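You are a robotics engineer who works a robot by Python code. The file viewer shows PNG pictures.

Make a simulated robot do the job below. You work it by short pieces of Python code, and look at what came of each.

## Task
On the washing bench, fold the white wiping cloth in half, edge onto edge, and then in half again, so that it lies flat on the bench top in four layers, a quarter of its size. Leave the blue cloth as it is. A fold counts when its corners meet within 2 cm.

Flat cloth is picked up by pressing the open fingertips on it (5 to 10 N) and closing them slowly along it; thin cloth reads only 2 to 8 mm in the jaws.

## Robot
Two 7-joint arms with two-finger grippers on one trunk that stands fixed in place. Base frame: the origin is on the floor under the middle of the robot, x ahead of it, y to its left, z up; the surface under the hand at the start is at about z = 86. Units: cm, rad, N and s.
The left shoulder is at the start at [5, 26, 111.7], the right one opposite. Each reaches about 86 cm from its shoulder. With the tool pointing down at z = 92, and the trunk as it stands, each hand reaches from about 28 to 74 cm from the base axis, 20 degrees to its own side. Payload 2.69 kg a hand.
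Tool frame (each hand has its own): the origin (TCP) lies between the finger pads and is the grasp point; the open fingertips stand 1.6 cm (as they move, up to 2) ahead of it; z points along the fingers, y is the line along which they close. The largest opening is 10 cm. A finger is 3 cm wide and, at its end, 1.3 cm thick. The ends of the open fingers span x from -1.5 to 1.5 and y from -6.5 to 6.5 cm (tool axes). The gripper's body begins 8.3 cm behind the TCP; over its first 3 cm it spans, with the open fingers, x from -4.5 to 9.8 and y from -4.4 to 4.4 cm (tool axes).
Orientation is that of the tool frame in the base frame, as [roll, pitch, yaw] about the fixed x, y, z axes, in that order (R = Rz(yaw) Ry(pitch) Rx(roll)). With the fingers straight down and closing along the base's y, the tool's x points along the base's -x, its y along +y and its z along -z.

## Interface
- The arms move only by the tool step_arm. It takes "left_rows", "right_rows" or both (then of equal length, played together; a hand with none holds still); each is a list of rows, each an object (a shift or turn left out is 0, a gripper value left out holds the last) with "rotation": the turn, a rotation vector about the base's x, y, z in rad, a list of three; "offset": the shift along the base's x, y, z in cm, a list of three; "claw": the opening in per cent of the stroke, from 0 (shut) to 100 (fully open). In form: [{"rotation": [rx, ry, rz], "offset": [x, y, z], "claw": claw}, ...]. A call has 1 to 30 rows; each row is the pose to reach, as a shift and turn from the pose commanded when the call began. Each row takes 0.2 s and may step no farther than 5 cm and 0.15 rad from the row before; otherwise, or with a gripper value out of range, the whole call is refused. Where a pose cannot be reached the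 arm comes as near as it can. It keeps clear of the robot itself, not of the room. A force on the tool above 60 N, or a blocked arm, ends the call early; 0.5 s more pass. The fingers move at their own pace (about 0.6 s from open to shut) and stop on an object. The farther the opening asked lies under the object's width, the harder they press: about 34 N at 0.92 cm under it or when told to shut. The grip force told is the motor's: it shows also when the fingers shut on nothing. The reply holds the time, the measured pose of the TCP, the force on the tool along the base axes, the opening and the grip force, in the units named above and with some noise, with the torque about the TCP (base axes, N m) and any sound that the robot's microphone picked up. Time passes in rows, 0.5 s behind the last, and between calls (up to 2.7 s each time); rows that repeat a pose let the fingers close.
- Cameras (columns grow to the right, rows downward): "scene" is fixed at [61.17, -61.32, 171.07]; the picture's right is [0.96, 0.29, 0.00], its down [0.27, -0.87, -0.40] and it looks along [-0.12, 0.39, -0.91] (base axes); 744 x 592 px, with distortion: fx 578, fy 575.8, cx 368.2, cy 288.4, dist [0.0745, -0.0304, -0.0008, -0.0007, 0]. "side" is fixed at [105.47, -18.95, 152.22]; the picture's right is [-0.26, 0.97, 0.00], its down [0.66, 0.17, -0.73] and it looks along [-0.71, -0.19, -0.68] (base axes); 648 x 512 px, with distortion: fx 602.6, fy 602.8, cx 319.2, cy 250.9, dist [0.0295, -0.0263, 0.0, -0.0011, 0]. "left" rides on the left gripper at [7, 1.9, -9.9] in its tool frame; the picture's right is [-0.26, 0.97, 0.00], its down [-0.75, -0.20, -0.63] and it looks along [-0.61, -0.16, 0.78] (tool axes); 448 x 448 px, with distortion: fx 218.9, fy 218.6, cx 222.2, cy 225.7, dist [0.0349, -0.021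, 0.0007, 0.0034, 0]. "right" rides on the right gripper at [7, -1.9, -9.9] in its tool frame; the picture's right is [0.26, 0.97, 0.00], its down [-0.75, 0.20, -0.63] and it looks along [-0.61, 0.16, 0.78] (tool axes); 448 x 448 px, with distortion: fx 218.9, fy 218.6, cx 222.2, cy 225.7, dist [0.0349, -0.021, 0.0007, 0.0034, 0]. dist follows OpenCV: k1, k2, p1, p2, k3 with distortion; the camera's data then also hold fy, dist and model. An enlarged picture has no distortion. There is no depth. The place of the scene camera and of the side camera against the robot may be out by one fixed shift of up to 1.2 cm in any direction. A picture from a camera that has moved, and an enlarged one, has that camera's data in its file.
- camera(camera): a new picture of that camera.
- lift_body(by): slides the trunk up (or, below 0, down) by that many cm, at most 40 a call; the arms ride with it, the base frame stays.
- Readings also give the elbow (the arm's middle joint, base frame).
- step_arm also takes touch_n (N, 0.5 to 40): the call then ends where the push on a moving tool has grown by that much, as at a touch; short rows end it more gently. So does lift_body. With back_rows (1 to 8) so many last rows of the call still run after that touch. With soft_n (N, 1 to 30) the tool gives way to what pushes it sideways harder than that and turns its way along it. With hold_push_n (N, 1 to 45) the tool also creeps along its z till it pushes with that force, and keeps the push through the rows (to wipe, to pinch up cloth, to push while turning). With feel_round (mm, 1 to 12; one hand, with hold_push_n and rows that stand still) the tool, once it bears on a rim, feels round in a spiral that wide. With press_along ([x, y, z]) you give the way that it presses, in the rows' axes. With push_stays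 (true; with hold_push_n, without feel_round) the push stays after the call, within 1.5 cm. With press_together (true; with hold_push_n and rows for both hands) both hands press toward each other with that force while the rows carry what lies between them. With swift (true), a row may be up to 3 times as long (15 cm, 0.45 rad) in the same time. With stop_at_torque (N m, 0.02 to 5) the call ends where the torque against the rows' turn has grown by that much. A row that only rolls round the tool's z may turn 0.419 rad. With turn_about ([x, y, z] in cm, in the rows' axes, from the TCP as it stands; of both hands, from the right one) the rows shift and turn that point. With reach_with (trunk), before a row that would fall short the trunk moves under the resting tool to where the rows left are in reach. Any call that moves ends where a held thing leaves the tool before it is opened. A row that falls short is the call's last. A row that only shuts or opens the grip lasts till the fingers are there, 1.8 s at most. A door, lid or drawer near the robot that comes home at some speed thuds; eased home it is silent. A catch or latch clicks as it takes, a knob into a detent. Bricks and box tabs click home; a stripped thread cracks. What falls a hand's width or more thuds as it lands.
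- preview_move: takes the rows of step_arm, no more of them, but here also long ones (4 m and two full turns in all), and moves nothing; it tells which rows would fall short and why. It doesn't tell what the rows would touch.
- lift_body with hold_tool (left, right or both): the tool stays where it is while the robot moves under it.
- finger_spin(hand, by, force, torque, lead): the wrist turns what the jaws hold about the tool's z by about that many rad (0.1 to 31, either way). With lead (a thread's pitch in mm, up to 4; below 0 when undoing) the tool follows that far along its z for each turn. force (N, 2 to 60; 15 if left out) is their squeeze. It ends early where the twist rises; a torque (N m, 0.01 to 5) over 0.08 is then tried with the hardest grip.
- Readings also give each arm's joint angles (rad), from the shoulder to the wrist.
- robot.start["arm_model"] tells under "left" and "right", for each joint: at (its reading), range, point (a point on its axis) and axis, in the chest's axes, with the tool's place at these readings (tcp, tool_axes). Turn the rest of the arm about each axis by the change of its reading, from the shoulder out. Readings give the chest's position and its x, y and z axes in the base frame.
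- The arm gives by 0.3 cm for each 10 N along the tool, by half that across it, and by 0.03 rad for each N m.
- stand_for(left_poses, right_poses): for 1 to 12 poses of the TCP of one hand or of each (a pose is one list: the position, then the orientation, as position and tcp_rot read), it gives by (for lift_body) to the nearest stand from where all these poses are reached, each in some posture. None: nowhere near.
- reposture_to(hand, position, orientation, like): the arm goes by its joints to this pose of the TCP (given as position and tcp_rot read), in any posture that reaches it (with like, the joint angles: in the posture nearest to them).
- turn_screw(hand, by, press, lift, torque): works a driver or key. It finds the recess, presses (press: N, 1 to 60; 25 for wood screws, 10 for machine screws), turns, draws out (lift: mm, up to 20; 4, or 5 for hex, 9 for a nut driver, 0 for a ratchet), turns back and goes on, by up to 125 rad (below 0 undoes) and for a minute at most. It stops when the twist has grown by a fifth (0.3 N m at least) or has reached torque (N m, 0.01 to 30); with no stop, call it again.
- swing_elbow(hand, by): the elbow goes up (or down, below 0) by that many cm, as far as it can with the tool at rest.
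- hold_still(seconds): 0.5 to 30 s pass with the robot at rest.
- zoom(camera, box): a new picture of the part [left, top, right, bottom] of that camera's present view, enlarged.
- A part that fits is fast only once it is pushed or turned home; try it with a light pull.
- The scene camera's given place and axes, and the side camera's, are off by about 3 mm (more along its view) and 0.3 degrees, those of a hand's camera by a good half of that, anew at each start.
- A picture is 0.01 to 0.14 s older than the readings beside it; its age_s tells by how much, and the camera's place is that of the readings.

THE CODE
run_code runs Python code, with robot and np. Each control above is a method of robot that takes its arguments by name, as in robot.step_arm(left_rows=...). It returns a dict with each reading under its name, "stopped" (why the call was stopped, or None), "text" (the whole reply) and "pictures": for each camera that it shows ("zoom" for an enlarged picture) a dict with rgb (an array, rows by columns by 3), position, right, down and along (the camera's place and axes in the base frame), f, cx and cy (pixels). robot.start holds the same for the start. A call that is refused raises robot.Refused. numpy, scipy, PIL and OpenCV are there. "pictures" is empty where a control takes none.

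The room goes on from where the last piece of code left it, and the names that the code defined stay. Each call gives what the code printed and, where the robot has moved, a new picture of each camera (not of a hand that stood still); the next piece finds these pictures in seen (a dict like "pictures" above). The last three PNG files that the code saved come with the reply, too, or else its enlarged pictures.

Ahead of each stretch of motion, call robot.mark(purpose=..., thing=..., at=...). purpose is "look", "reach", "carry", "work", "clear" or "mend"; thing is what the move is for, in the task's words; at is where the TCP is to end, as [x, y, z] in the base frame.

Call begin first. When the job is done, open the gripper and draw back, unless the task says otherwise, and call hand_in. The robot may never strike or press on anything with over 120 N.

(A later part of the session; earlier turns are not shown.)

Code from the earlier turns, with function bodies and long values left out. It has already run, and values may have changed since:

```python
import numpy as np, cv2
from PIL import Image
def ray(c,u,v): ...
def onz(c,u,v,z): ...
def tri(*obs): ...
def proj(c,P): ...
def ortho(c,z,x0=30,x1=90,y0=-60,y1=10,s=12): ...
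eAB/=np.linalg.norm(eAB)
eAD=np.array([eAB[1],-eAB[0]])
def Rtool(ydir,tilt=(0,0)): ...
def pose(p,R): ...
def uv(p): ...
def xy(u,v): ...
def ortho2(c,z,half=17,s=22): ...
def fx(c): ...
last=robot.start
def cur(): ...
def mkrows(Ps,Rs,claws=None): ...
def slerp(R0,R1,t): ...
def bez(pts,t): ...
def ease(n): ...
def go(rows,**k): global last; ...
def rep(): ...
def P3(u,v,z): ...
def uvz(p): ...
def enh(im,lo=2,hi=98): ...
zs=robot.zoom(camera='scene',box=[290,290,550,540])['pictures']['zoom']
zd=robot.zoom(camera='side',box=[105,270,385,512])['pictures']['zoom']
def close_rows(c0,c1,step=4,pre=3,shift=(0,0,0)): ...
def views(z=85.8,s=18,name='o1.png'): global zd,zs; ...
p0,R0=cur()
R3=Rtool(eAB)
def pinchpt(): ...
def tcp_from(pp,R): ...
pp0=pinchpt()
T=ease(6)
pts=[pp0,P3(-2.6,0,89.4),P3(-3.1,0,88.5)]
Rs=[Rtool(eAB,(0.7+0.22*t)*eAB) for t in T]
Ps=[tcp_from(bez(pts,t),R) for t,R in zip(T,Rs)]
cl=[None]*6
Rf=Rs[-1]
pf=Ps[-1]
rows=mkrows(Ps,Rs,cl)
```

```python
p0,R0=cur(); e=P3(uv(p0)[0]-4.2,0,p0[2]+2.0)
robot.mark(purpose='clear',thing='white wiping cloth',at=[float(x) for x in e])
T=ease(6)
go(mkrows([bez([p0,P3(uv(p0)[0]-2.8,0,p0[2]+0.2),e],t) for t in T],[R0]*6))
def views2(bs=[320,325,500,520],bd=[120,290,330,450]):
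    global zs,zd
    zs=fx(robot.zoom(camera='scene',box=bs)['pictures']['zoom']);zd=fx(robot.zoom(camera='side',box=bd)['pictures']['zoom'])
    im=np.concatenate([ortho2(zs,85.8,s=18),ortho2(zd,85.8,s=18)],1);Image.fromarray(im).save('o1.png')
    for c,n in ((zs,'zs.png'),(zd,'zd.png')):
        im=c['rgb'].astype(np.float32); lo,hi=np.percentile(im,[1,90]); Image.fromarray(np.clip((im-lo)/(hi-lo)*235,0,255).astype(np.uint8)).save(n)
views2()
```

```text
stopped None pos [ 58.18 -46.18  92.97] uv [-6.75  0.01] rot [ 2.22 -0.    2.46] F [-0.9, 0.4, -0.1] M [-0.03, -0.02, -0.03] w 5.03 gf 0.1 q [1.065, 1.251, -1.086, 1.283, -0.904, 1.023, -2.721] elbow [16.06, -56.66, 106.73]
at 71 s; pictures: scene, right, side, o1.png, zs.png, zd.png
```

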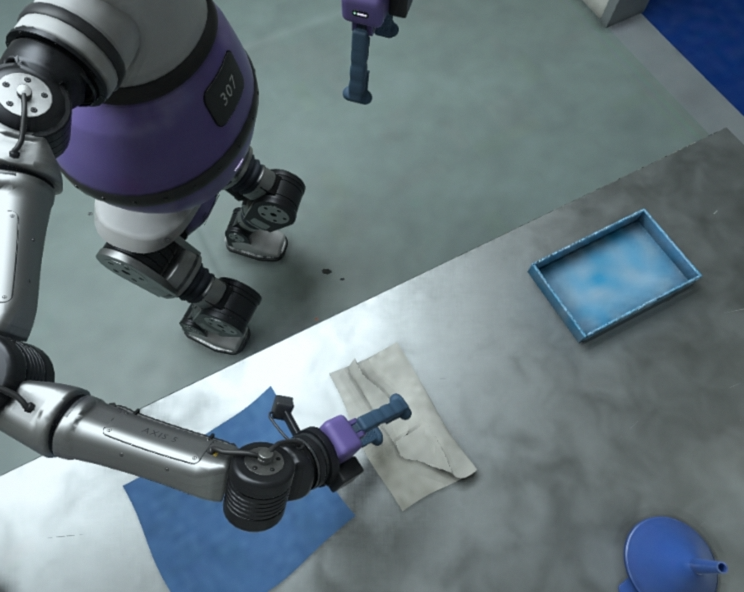

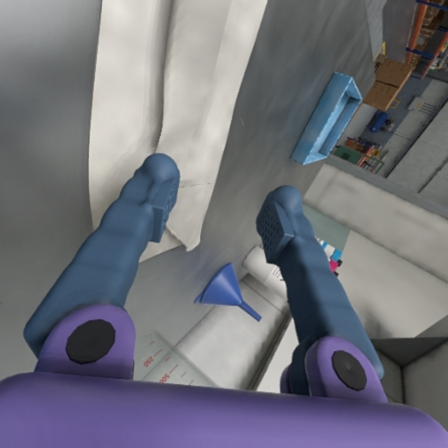

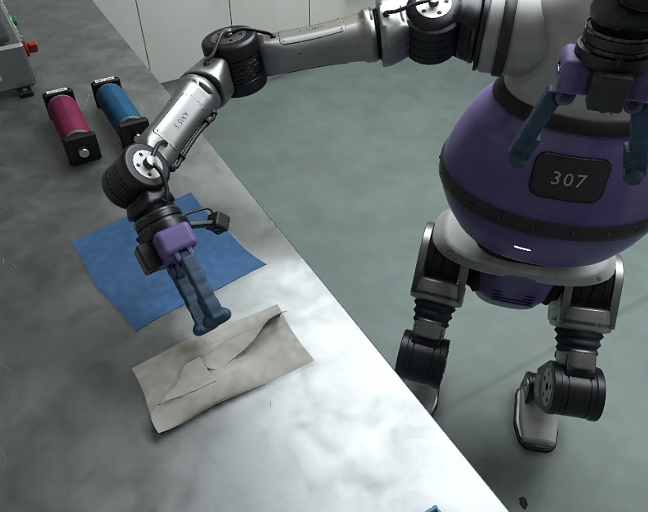

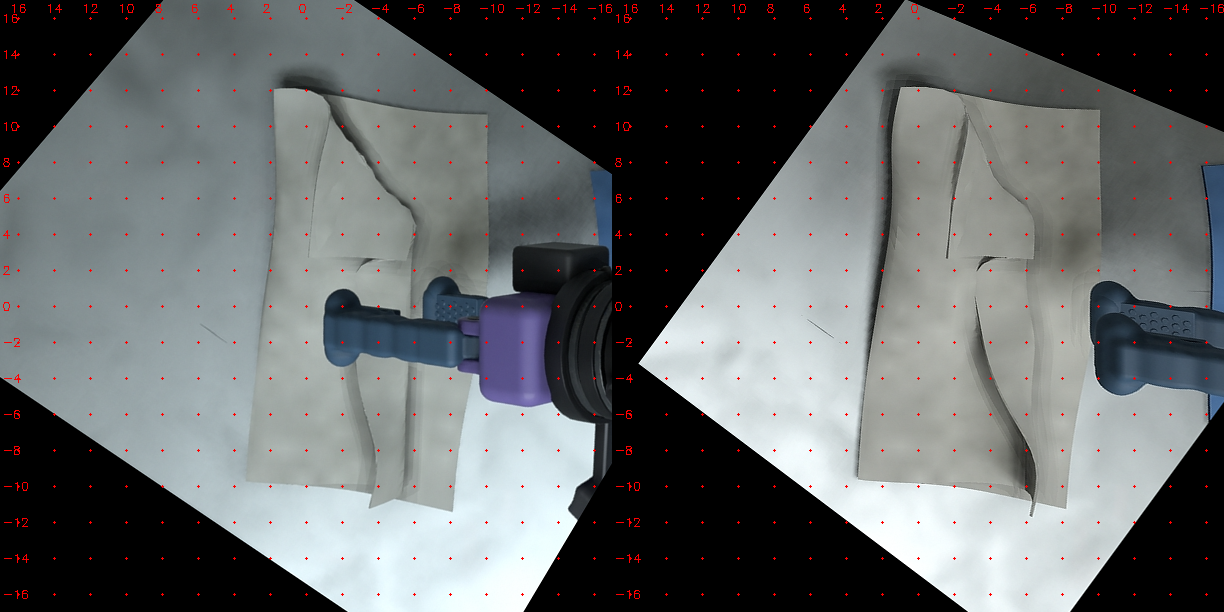

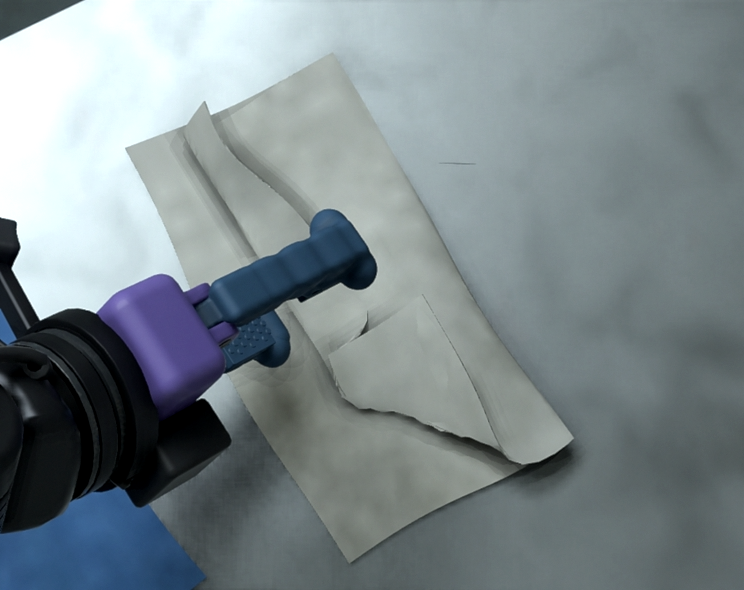

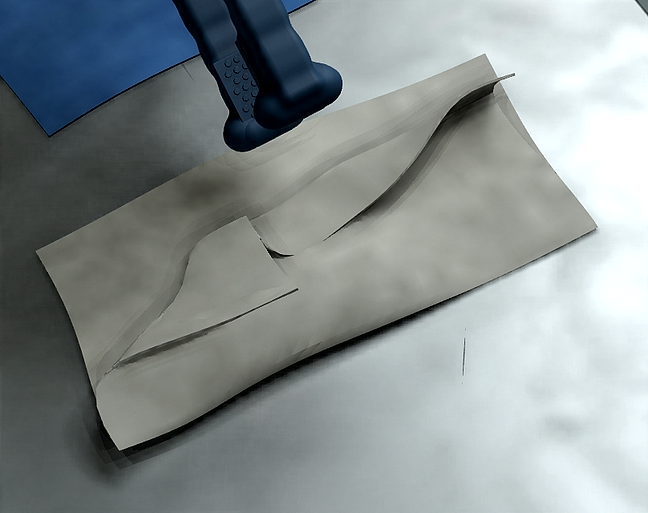

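```python
for n,p,q in [('B',(205,101),(514,74)),('C',(423,294),(298,289)),('pleat',(329,355),(246,216)),('foldfar',(573,438),(119,450)),('foldnear',(333,53),(597,229)),('A',(126,148),(486,54)),('D',(351,562),(36,252)),('farbend',(500,449),(112,367))]:
    P,e=tri((zs,*p),(zd,*q)); print(n,uvz(P),round(e[0],2))
# edge heights by epipolar matching of outline polylines
def match(ps,qs):
    qs=np.array(qs,float); Q=np.concatenate([np.linspace(a,b,20) for a,b in zip(qs,qs[1:])])
    for p in ps:
        res=[tri((zs,*p),(zd,*q)) for q in Q]; i=np.argmin([r[1][0] for r in res]); print(p,uvz(res[i][0]),round(res[i][1][0],3))
match([(213,125),(228,150),(255,175),(280,195),(310,222)],[(514,74),(490,82),(465,95),(445,115),(425,148),(400,178),(370,205),(325,238),(292,255)])
match([(440,322),(462,360),(480,400),(495,440)],[(298,289),(240,314),(180,339),(125,359),(112,367)])
z=robot.zoom(camera='right',box=[90,140,240,290]);Image.fromarray(z['pictures']['zoom']['rgb']).save('o2.png')
z=robot.zoom(camera='side',box=[135,335,245,435]);Image.fromarray(enh(z['pictures']['zoom']['rgb'])).save('o3.png')
z=robot.zoom(camera='scene',box=[375,400,495,500]);Image.fromarray(enh(z['pictures']['zoom']['rgb'])).save('o4.png')
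```

```text
B [ -3.93 -10.29  88.85] 0.07
C [-0.4   3.01 87.46] 0.07
pleat [-5.62  2.77 86.71] 0.08
foldfar [ 1.57 12.17 86.69] 0.1
foldnear [ 3.38 -9.62 85.67] 0.05
A [ -8.08 -11.3   85.83] 0.04
D [-9.97 10.81 85.8 ] 0.12
farbend [-1.63 10.76 87.28] 0.18
(213, 125) [-4.24 -9.17 88.74] 0.009
(228, 150) [-4.32 -7.75 88.65] 0.004
(255, 175) [-3.86 -6.09 88.21] 0.001
(280, 195) [-3.34 -4.72 87.7 ] 0.008
(310, 222) [-2.83 -2.88 87.32] 0.006
(440, 322) [-0.52  4.45 87.55] 0.006
(462, 360) [-0.73  6.45 87.64] 0.013
(480, 400) [-1.09  8.31 87.51] 0.027
(495, 440) [-1.57 10.14 87.37] 0.001
at 71 s; pictures: o2.png, o3.png, o4.png
```

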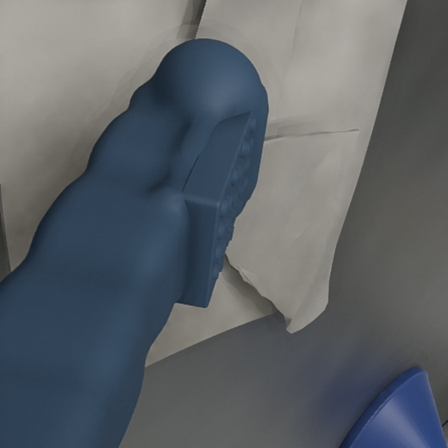

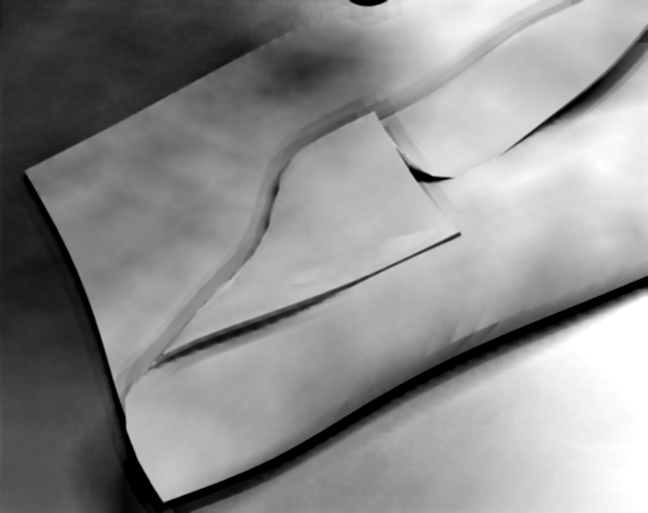

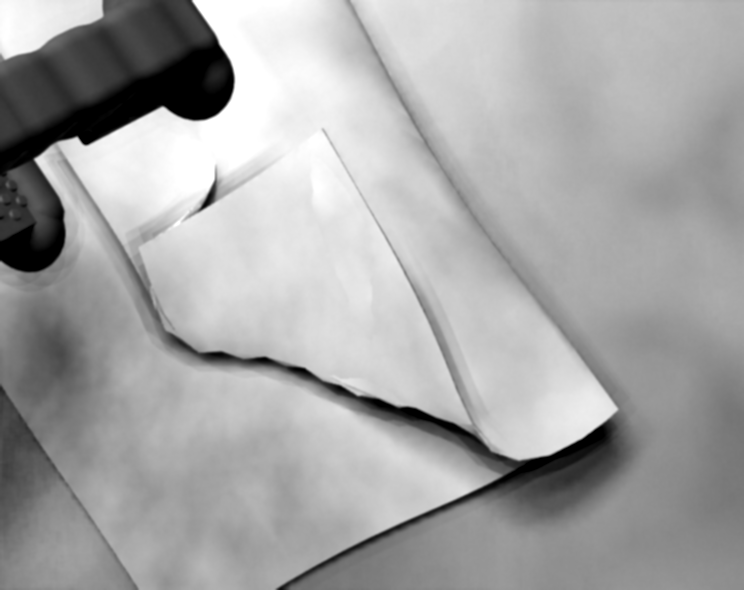

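```python
def tipoff(w,side=1): return np.array([0,side*(w/2+0.85),np.interp(w,[0,4,6,8,10],[1.95,2.1,2.1,1.95,1.7])-0.85])
def tip(side=1):
    p,R=cur(); return p+R@tipoff(last['right_grip_width'],side)
ZB=85.8
Rp=Rtool(eAB,-0.22*eAB+0.15*eAD)
p0,R0=cur(); t0=tip(); print(uvz(t0),uvz(tip(-1)))
zc=ZB+0.95+0.85
T=ease(12); pts=[t0,P3(-1.5,-4,95),P3(-0.2,-8.2,91),P3(-1.6,-8.0,zc+0.2)]
Rs=[slerp(R0,Rp,min(1,t*1.05)) for t in T]; W=[5+3*min(1,t*1.5) for t in T]
tips=[bez(pts,t) for t in T]
for u,v in [(-2.7,-7.8),(-3.8,-7.5),(-4.8,-7.0),(-5.5,-6.2),(-5.8,-5.2),(-5.8,-4.1),(-5.7,-3.0),(-5.6,-2.0),(-5.6,-1.2)]:
    tips.append(P3(u,v,zc));Rs.append(Rp);W.append(8)
Ps=[t-R@tipoff(w) for t,R,w in zip(tips,Rs,W)]
print(np.array([uvz(p+R@tipoff(w,-1)) for p,R,w in zip(Ps,Rs,W)]))
rows=mkrows(Ps,Rs,[w*10 for w in W])
print(robot.preview_move(right_rows=rows)['text'])
```

```text
[-3.72  0.02 94.89] [-7.8   0.01 89.54]
[[ -7.92  -0.58  89.63]
 [ -8.12  -1.35  89.69]
 [ -8.42  -2.29  89.72]
 [ -8.8   -3.34  89.73]
 [ -9.27  -4.42  89.74]
 [ -9.79  -5.47  89.76]
 [-10.34  -6.39  89.84]
 [-10.69  -7.13  89.98]
 [-10.76  -7.66  90.14]
 [-10.83  -7.99  90.27]
 [-10.88  -8.15  90.37]
 [-11.07  -8.16  89.91]
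 [-12.17  -7.96  89.71]
 [-13.27  -7.66  89.71]
 [-14.27  -7.16  89.71]
 [-14.97  -6.36  89.71]
 [-15.27  -5.36  89.71]
 [-15.27  -4.26  89.71]
 [-15.17  -3.16  89.71]
 [-15.07  -2.16  89.71]
 [-15.07  -1.36  89.71]]
every row is in reach
at 71 s; pictures: scene, side
```

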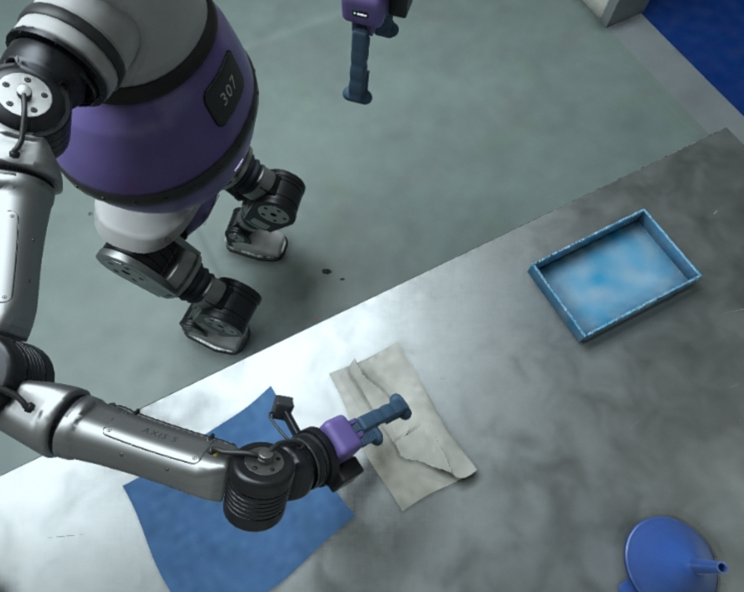

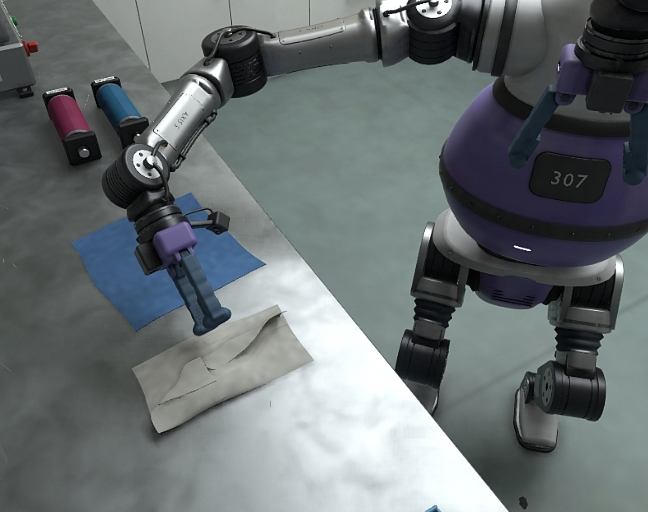

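```python
robot.mark(purpose='mend',thing='white wiping cloth, turn out the folded-back hem',at=[float(x) for x in Ps[-1]])
go(rows); print(uvz(tip()))
views2()
```

```text
stopped None pos [ 54.86 -48.01  89.76] uv [-10.26  -1.43] rot [-2.92  0.15  2.48] F [0.9, 0.4, 0.1] M [0.0, 0.0, 0.0] w 8.0 gf 0.0 q [1.466, 0.986, -1.477, 1.36, -1.868, 1.681, -2.103] elbow [24.79, -52.11, 109.6]
[-5.77 -1.18 87.65]
at 75 s; pictures: scene, right, side, o1.png, zs.png, zd.png
```

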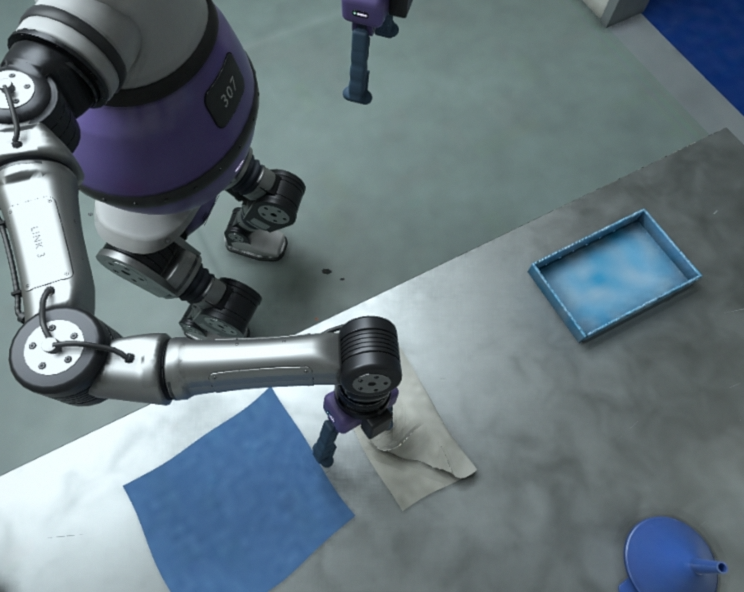

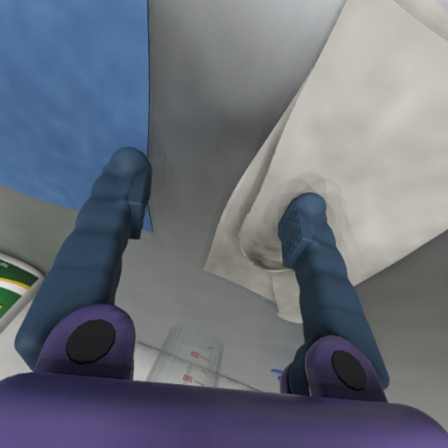

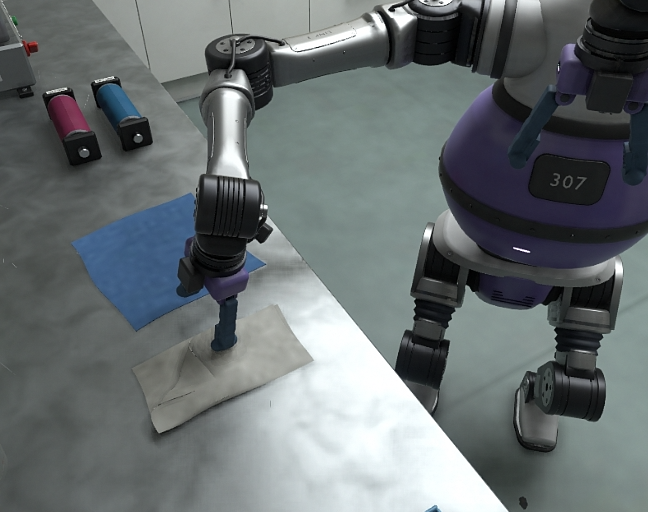

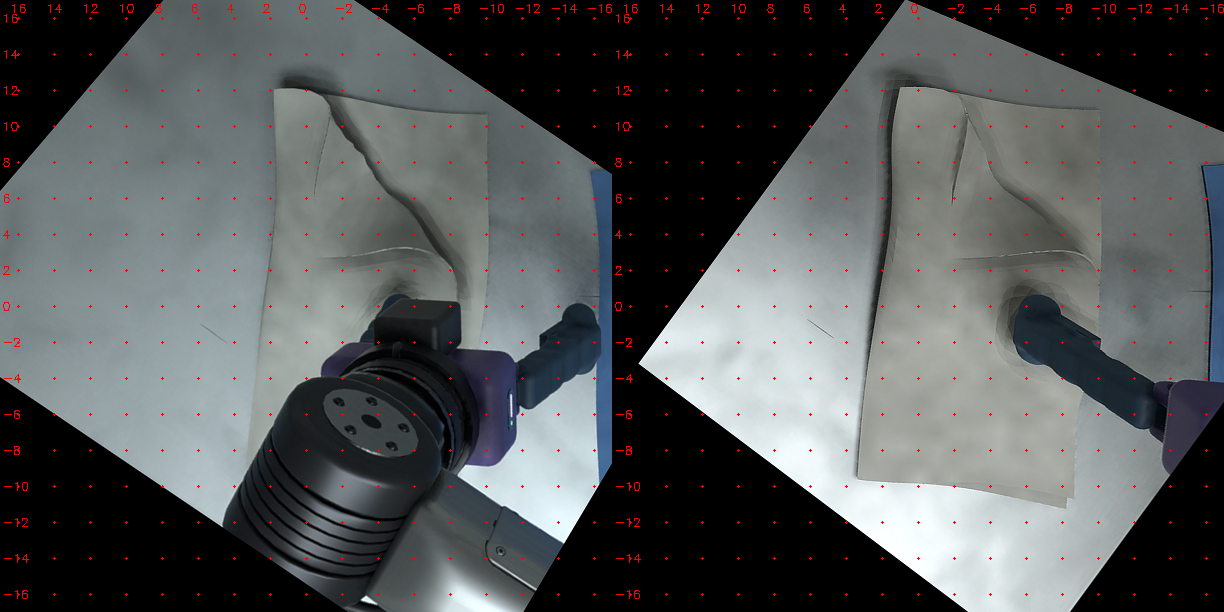

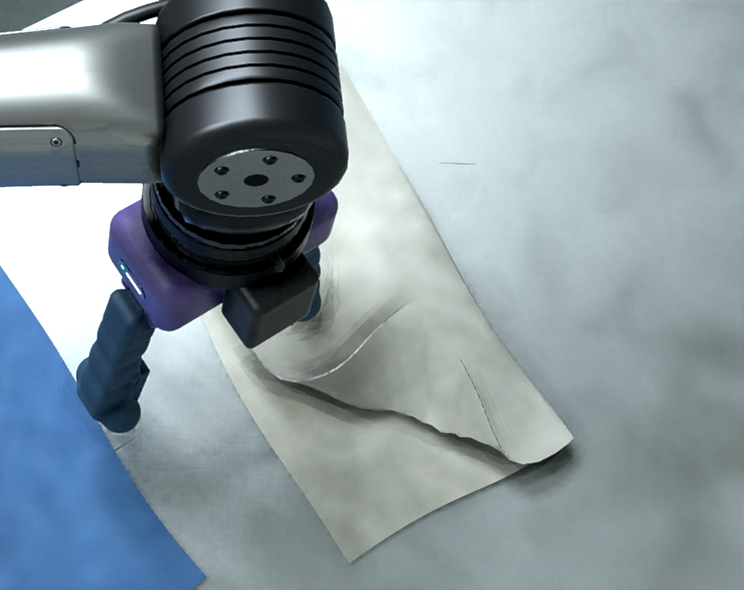

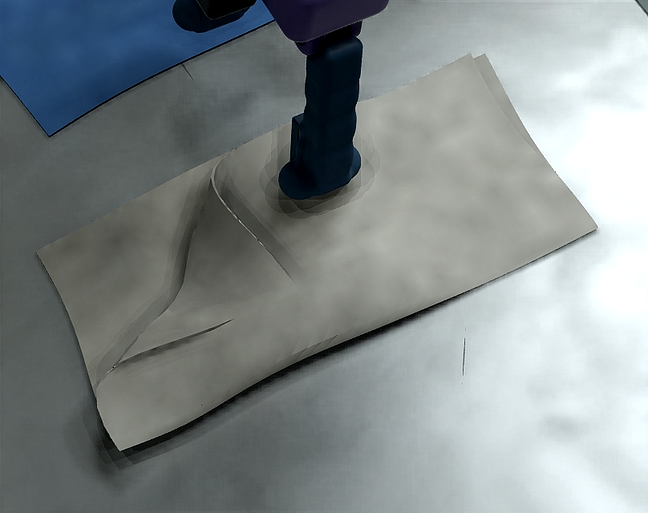

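```python
match([(270,368),(285,379),(305,381),(330,372),(355,350),(380,326),(405,304)],[(228,153),(216,163),(213,178),(220,198),(240,222),(265,250),(292,280)])
z=robot.zoom(camera='right',box=[200,180,350,330]);Image.fromarray(z['pictures']['zoom']['rgb']).save('o2.png')
z=robot.zoom(camera='side',box=[135,325,245,425]);Image.fromarray(enh(z['pictures']['zoom']['rgb'])).save('o3.png')
```

```text
(270, 368) [-7.43  0.66 78.15] 0.044
(285, 379) [-7.48  1.93 82.03] 0.002
(305, 381) [-7.4   3.2  88.35] 0.002
(330, 372) [-6.34  3.62 89.4 ] 0.0
(355, 350) [-4.49  3.21 86.94] 0.003
(380, 326) [-2.79  2.93 86.51] 0.002
(405, 304) [-1.29  2.87 86.96] 0.069
at 75 s; pictures: o2.png, o3.png
```

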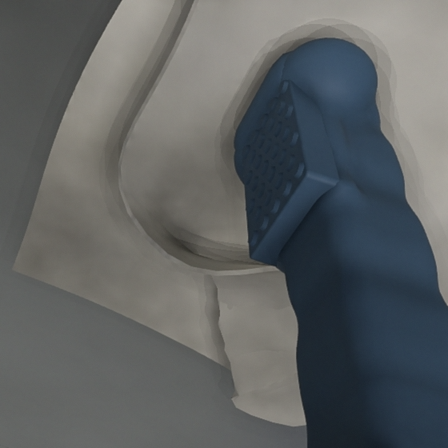

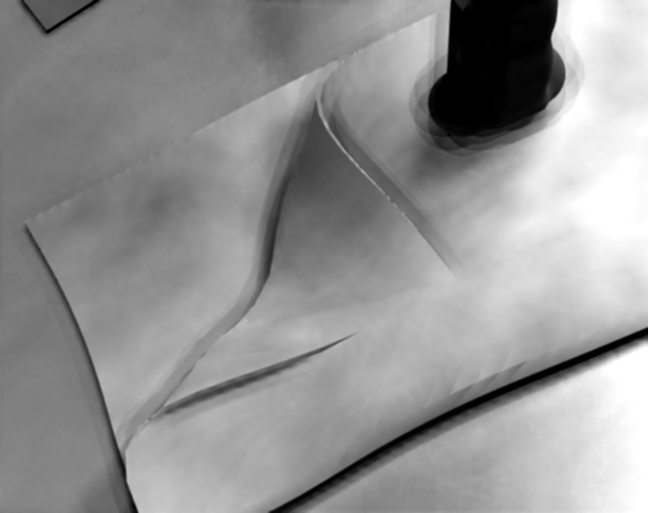

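```python
zh=z  # placeholder
zh=robot.zoom(camera='right',box=[200,180,350,330])['pictures']['zoom']
def match2(c1,ps,c2,qs):
    qs=np.array(qs,float); Q=np.concatenate([np.linspace(a,b,20) for a,b in zip(qs,qs[1:])])
    for p in ps:
        res=[tri((c1,*p),(c2,*q)) for q in Q]; i=np.argmin([r[1][0] for r in res]); print(p,uvz(res[i][0]),round(res[i][1][0],3))
hp=[(121,190),(130,222),(160,255),(200,271),(240,274),(275,270)]
match2(zh,hp,zd,[(228,153),(216,163),(213,178),(220,198),(240,222),(265,250),(292,280)])
match2(zh,hp,zs,[(250,345),(270,368),(285,379),(305,381),(330,372),(355,350),(380,326),(405,304)])
```

```text
(121, 190) [-8.32  2.78 87.6 ] 0.005
(130, 222) [-7.84  2.97 88.28] 0.059
(160, 255) [-6.87  3.51 88.57] 0.005
(200, 271) [-5.72  3.73 88.45] 0.008
(240, 274) [-4.7  3.6 88.2] 0.004
(275, 270) [-3.84  3.43 87.81] 0.005
(121, 190) [-8.53  1.31 88.9 ] 0.0
(130, 222) [-7.9   2.81 88.46] 0.009
(160, 255) [-6.88  3.38 88.66] 0.009
(200, 271) [-5.78  3.49 88.62] 0.011
(240, 274) [-4.78  3.37 88.38] 0.012
(275, 270) [-3.95  3.21 87.99] 0.01
at 75 s; pictures: 083_zoom.png
```

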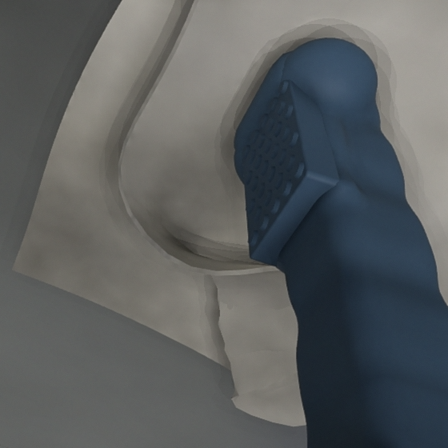

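```python
tips=[P3(u,v,ZB+h) for u,v,h in [(-5.8,-0.4,1.75),(-5.8,0.6,1.65),(-5.8,1.6,1.6),(-5.8,2.6,1.65),(-5.8,3.6,1.8),(-5.9,4.6,1.95),(-6.1,5.6,2.1),(-6.4,6.6,2.2),(-6.8,7.6,2.3),(-7.2,8.4,2.4)]]
Ps=[t-Rp@tipoff(8) for t in tips]
rows=mkrows(Ps,[Rp]*len(Ps))
print(robot.preview_move(right_rows=rows)['text'])
robot.mark(purpose='mend',thing='white wiping cloth, turn out the far corner',at=[float(x) for x in Ps[-1]])
go(rows); print(uvz(tip()))
views2()
```

```text
every row is in reach
stopped None pos [ 61.29 -55.15  90.25] uv [-11.79   8.06] rot [-2.92  0.15  2.48] F [0.5, -0.1, -0.7] M [-0.01, 0.0, 0.02] w 8.0 gf 0.0 q [1.506, 0.782, -1.482, 0.784, -1.897, 1.588, -2.463] elbow [29.71, -47.91, 110.08]
[-7.29  8.31 88.14]
at 78 s; pictures: scene, right, side, o1.png, zs.png, zd.png
```

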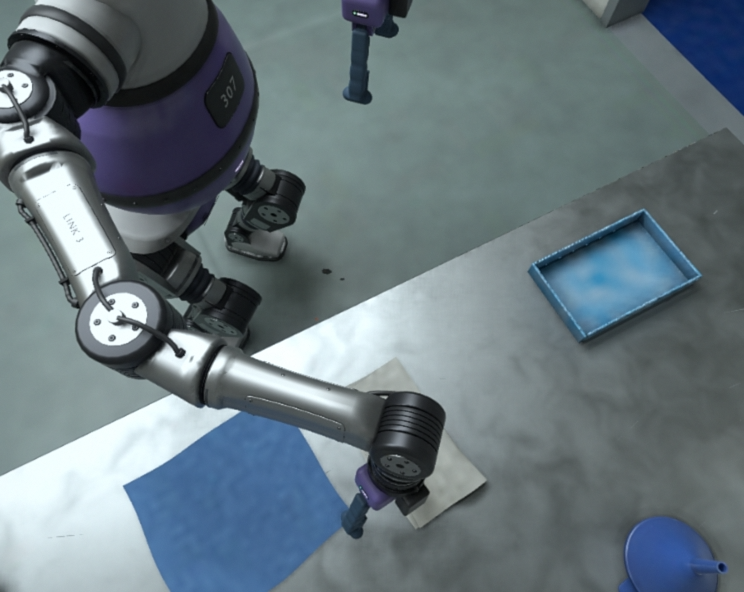

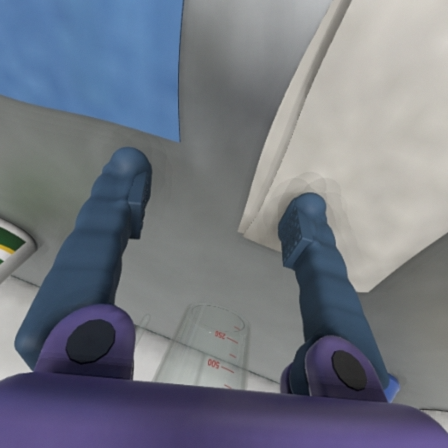

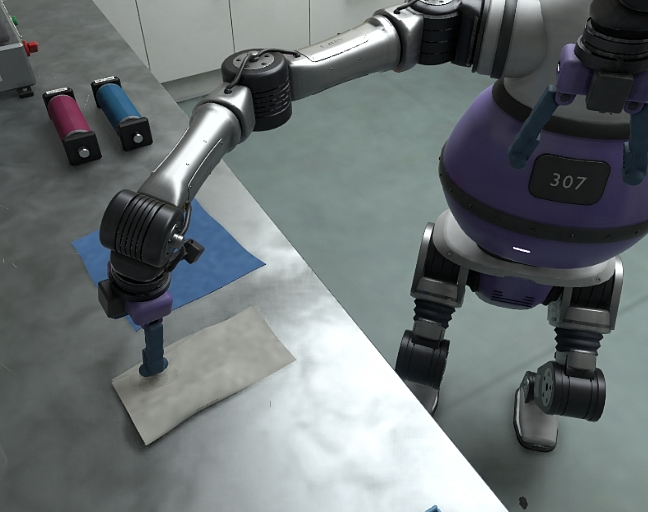

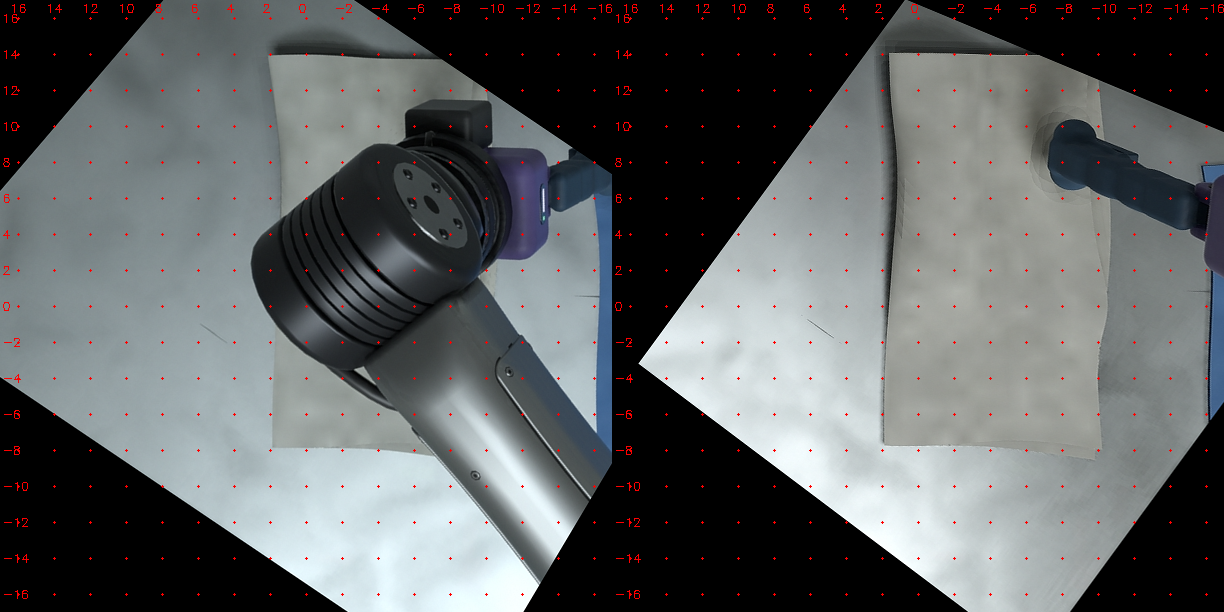

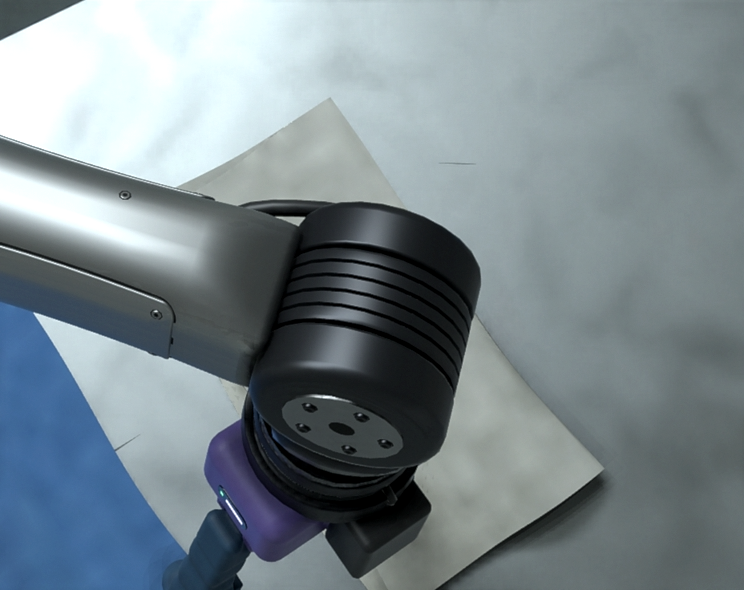

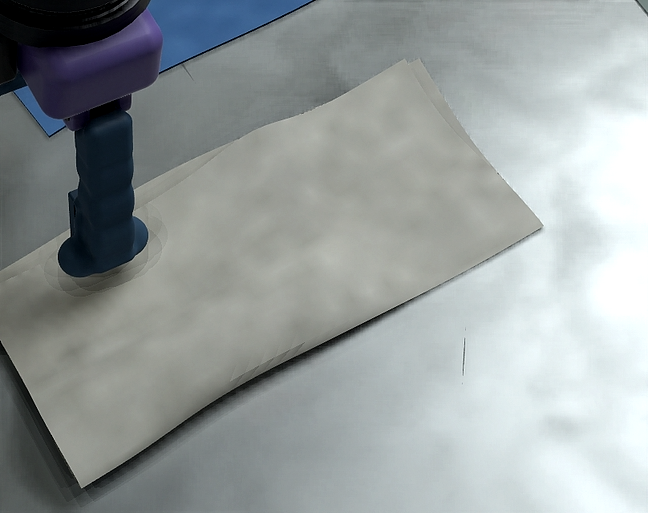

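```python
zh=robot.zoom(camera='right',box=[210,190,390,320])['pictures']['zoom'];Image.fromarray(zh['rgb']).save('o2.png')
zd=fx(robot.zoom(camera='side',box=[95,290,310,460])['pictures']['zoom']);Image.fromarray(zd['rgb']).save('o3.png')
r=seen['right']
for p in [(185,312),(215,305),(248,322),(36,245),(0,218)]: print(p,uv(onz(r,*p,85.8)),onz(r,*p,85.8))
Image.fromarray(ortho2(zd,85.9,s=24)).save('o1.png')
```

```text
(185, 312) [-12.32  34.34] [ 81.42 -72.04  85.8 ]
(215, 305) [-8.71 28.46] [ 79.11 -65.55  85.8 ]
(248, 322) [-3.47 29.89] [ 83.51 -62.37  85.8 ]
(36, 245) [-35.02  29.82] [ 63.67 -86.89  85.8 ]
(0, 218) [-38.45  25.97] [ 58.52 -87.15  85.8 ]
at 78 s; pictures: o2.png, o3.png, o1.png
```

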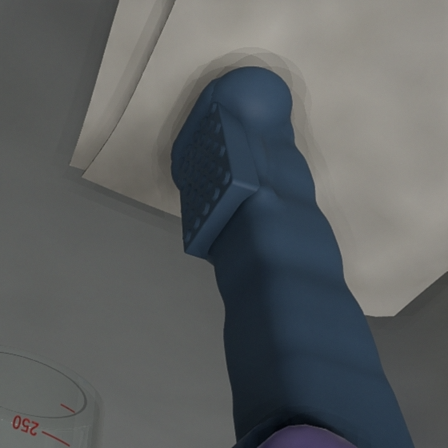

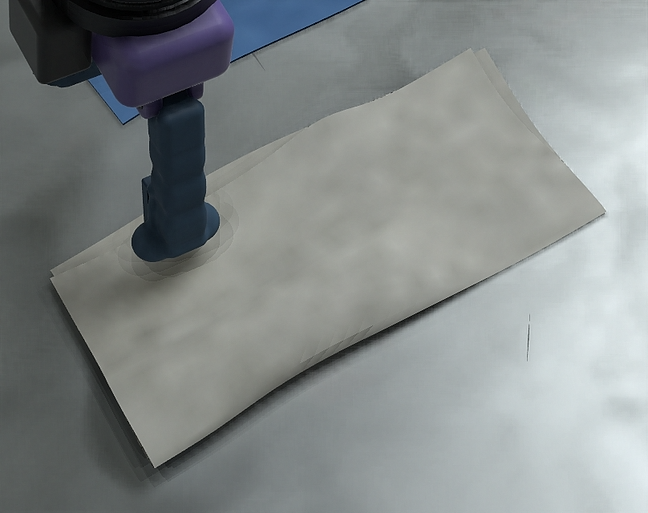

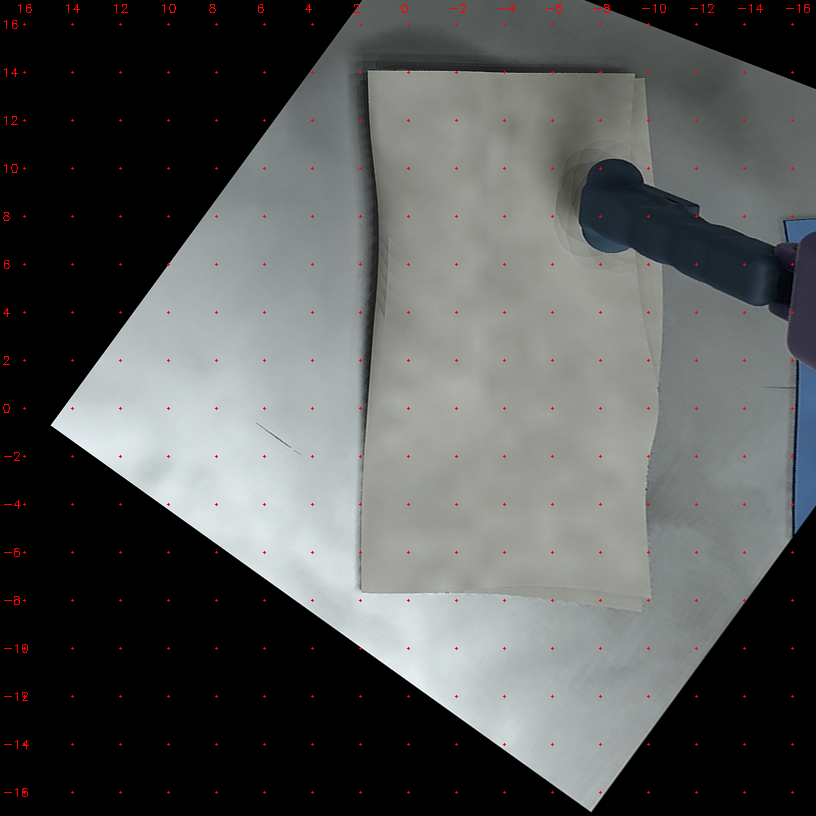

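```python
R4=Rtool(eAD,0.03*eAD)
p0,R0=cur(); tgt=P3(-4.0,-4.85,89.6)
T=ease(16); pts=[p0,p0+[0,0,5.5],P3(-4.5,-4.5,94.5),tgt]
Ps=[bez(pts,t) for t in T]; Rs=[slerp(R0,R4,min(1,t*1.04)) for t in T]; W=[8-2.2*min(1,t*1.5) for t in T]
print(np.array([[*uvz(p+R@tipoff(w,1)),*uvz(p+R@tipoff(w,-1))] for p,R,w in zip(Ps,Rs,W)]))
rows=mkrows(Ps,Rs,[round(w*10) for w in W])
for i,r_ in enumerate(rows): r_['claw']=[76,72,68,63,58][min(i//2,4)]
print(robot.preview_move(right_rows=rows)['text'])
robot.mark(purpose='reach',thing='white wiping cloth, middle of its near short edge',at=[float(x) for x in P3(-4,-4.85,88.1)])
go(rows)
views2(bs=[310,330,510,550],bd=[95,290,310,460])
Image.fromarray(ortho2(seen['right'],86.0)).save('o2.png')
```

```text
[[ -7.32   8.52  88.77 -16.67   7.8   90.72]
 [ -7.31   8.66  89.48 -16.46   7.27  91.27]
 [ -7.22   8.63  90.23 -16.08   6.47  91.82]
 [ -7.04   8.37  90.94 -15.48   5.39  92.31]
 [ -6.77   7.84  91.56 -14.64   4.03  92.7 ]
 [ -6.41   7.03  92.03 -13.58   2.42  92.93]
 [ -5.97   5.97  92.31 -12.33   0.65  92.98]
 [ -5.51   4.74  92.38 -10.97  -1.16  92.84]
 [ -5.06   3.43  92.24  -9.57  -2.92  92.52]
 [ -4.66   2.15  91.91  -8.21  -4.49  92.04]
 [ -4.31   1.1   91.43  -7.03  -5.89  91.45]
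 [ -4.08   0.26  90.85  -6.01  -6.99  90.77]
 [ -3.99  -0.36  90.21  -5.17  -7.77  90.06]
 [ -4.    -0.76  89.57  -4.53  -8.24  89.38]
 [ -4.08  -0.98  88.98  -4.08  -8.48  88.75]
 [ -4.    -1.06  88.46  -4.    -8.56  88.24]]
every row is in reach
stopped None pos [ 56.23 -40.95  89.67] uv [-3.9  -4.79] rot [3.11 0.01 0.9 ] F [0.8, -0.2, -0.3] M [-0.04, 0.01, 0.03] w 5.82 gf 0.0 q [1.363, 0.93, -1.292, 1.363, -1.742, 1.648, -0.492] elbow [25.94, -51.13, 108.21]
at 82 s; pictures: scene, right, side, zs.png, zd.png, o2.png
```

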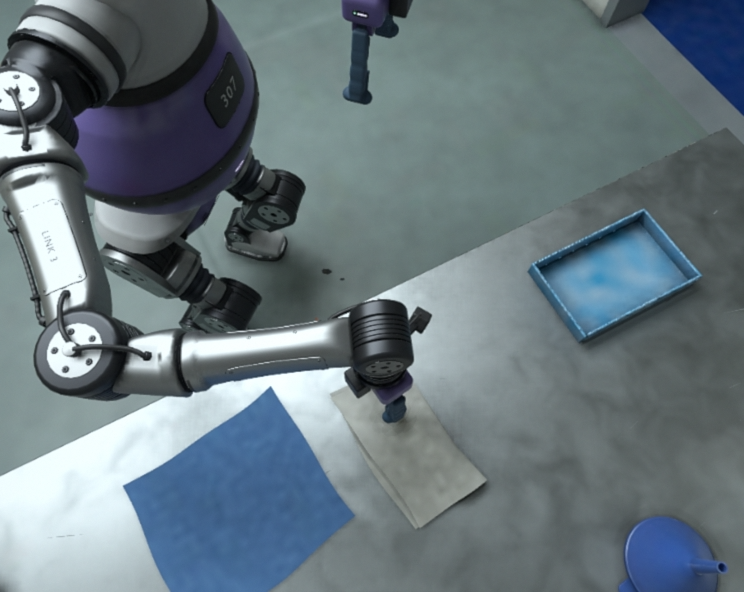

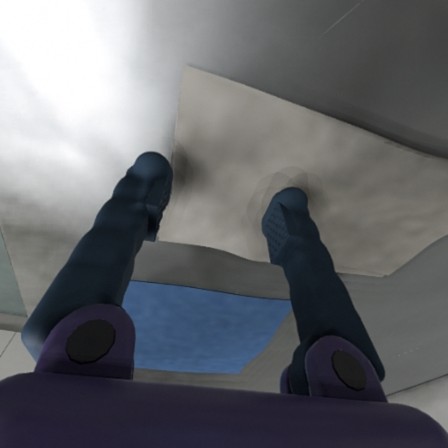

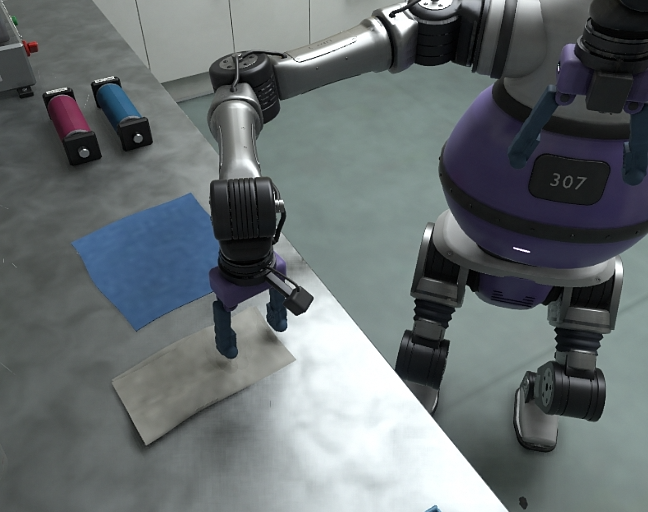

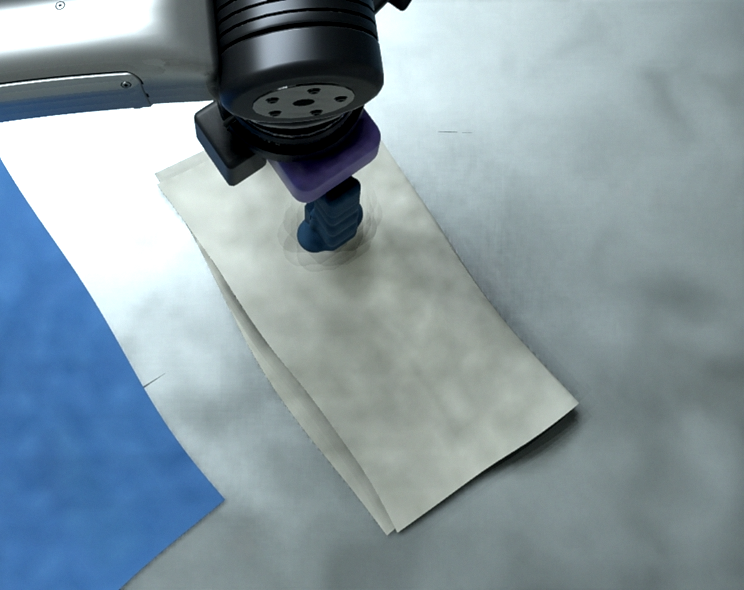

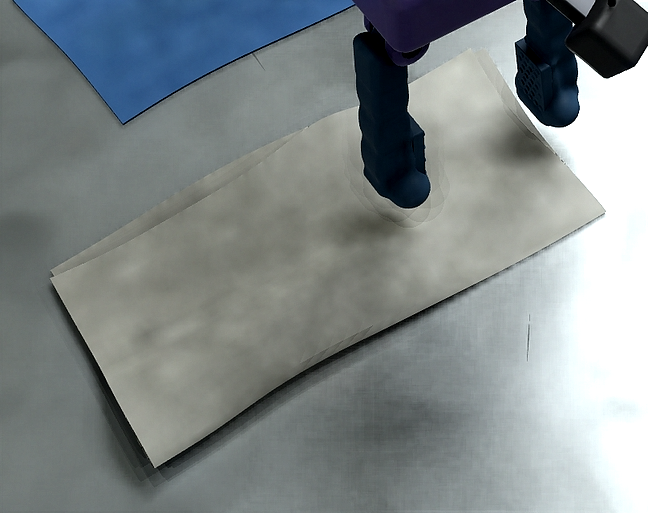

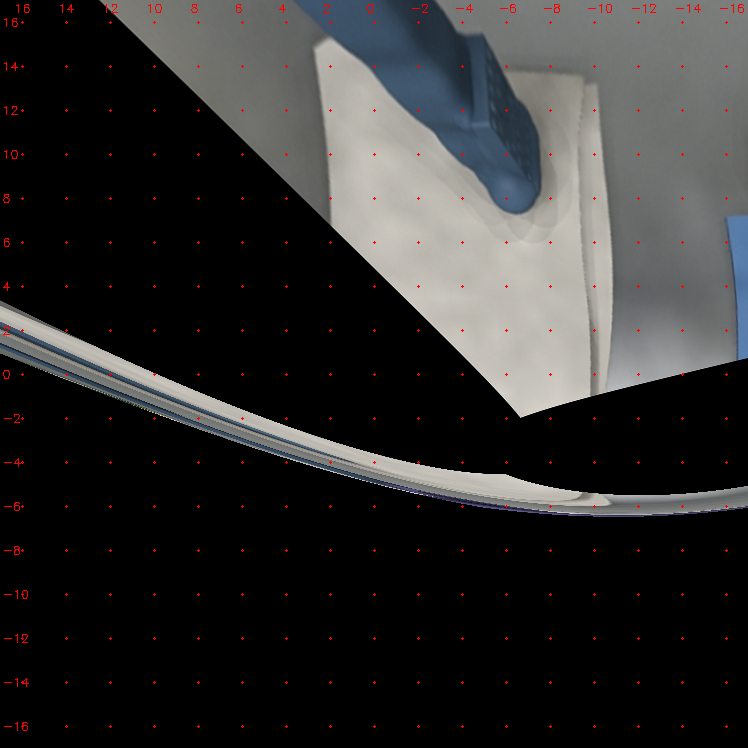

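```python
r=seen['right']
E=[uv(onz(r,*p,86.0)) for p in [(187,64),(176,120),(172,155),(156,240)]]; print(E)
zh=robot.zoom(camera='right',box=[110,50,310,250])['pictures']['zoom']
ve=E[2][1]; print(ve)
assert abs(ve+7.7)<0.5
vc=ve-0.85+3.75
Ps=[P3(-4,vc,z) for z in (89.1,88.7,88.45,88.25,88.05,87.85,87.65,87.45)]
go(mkrows(Ps,[R4]*len(Ps)),touch_n=4)
def mom():
    M=np.array(last['right_moment']);F=np.array(last['right_contact_force']);print('M_u,M_v',M[:2]@eAB,M[:2]@eAD,'F_u,F_v,Fz',F[:2]@eAB,F[:2]@eAD,F[2])
mom()
```

```text
[array([ 2.  , -8.02]), array([-0.66, -8.19]), array([-2.73, -8.17]), array([-10.36,  -8.55])]
-8.165051753657076
stopped stopped in row 7 (right hand): the force on the tool changed by as much as was asked; the commanded pose now lies on the row's line, as far along as the tool got pos [ 55.77 -40.61  88.13] uv [-3.93 -5.36] rot [3.11 0.   0.89] F [0.0, -0.3, 0.6] M [-0.04, 0.01, -0.04] w 5.82 gf 0.1 q [1.33, 0.946, -1.295, 1.395, -1.752, 1.609, -0.466] elbow [25.55, -51.51, 106.86]
M_u,M_v -0.01730309399362776 -0.037424630101681476 F_u,F_v,Fz -0.23363898778782022 0.18818295189916326 0.6
at 84 s; pictures: scene, right, side, 096_zoom.png
```

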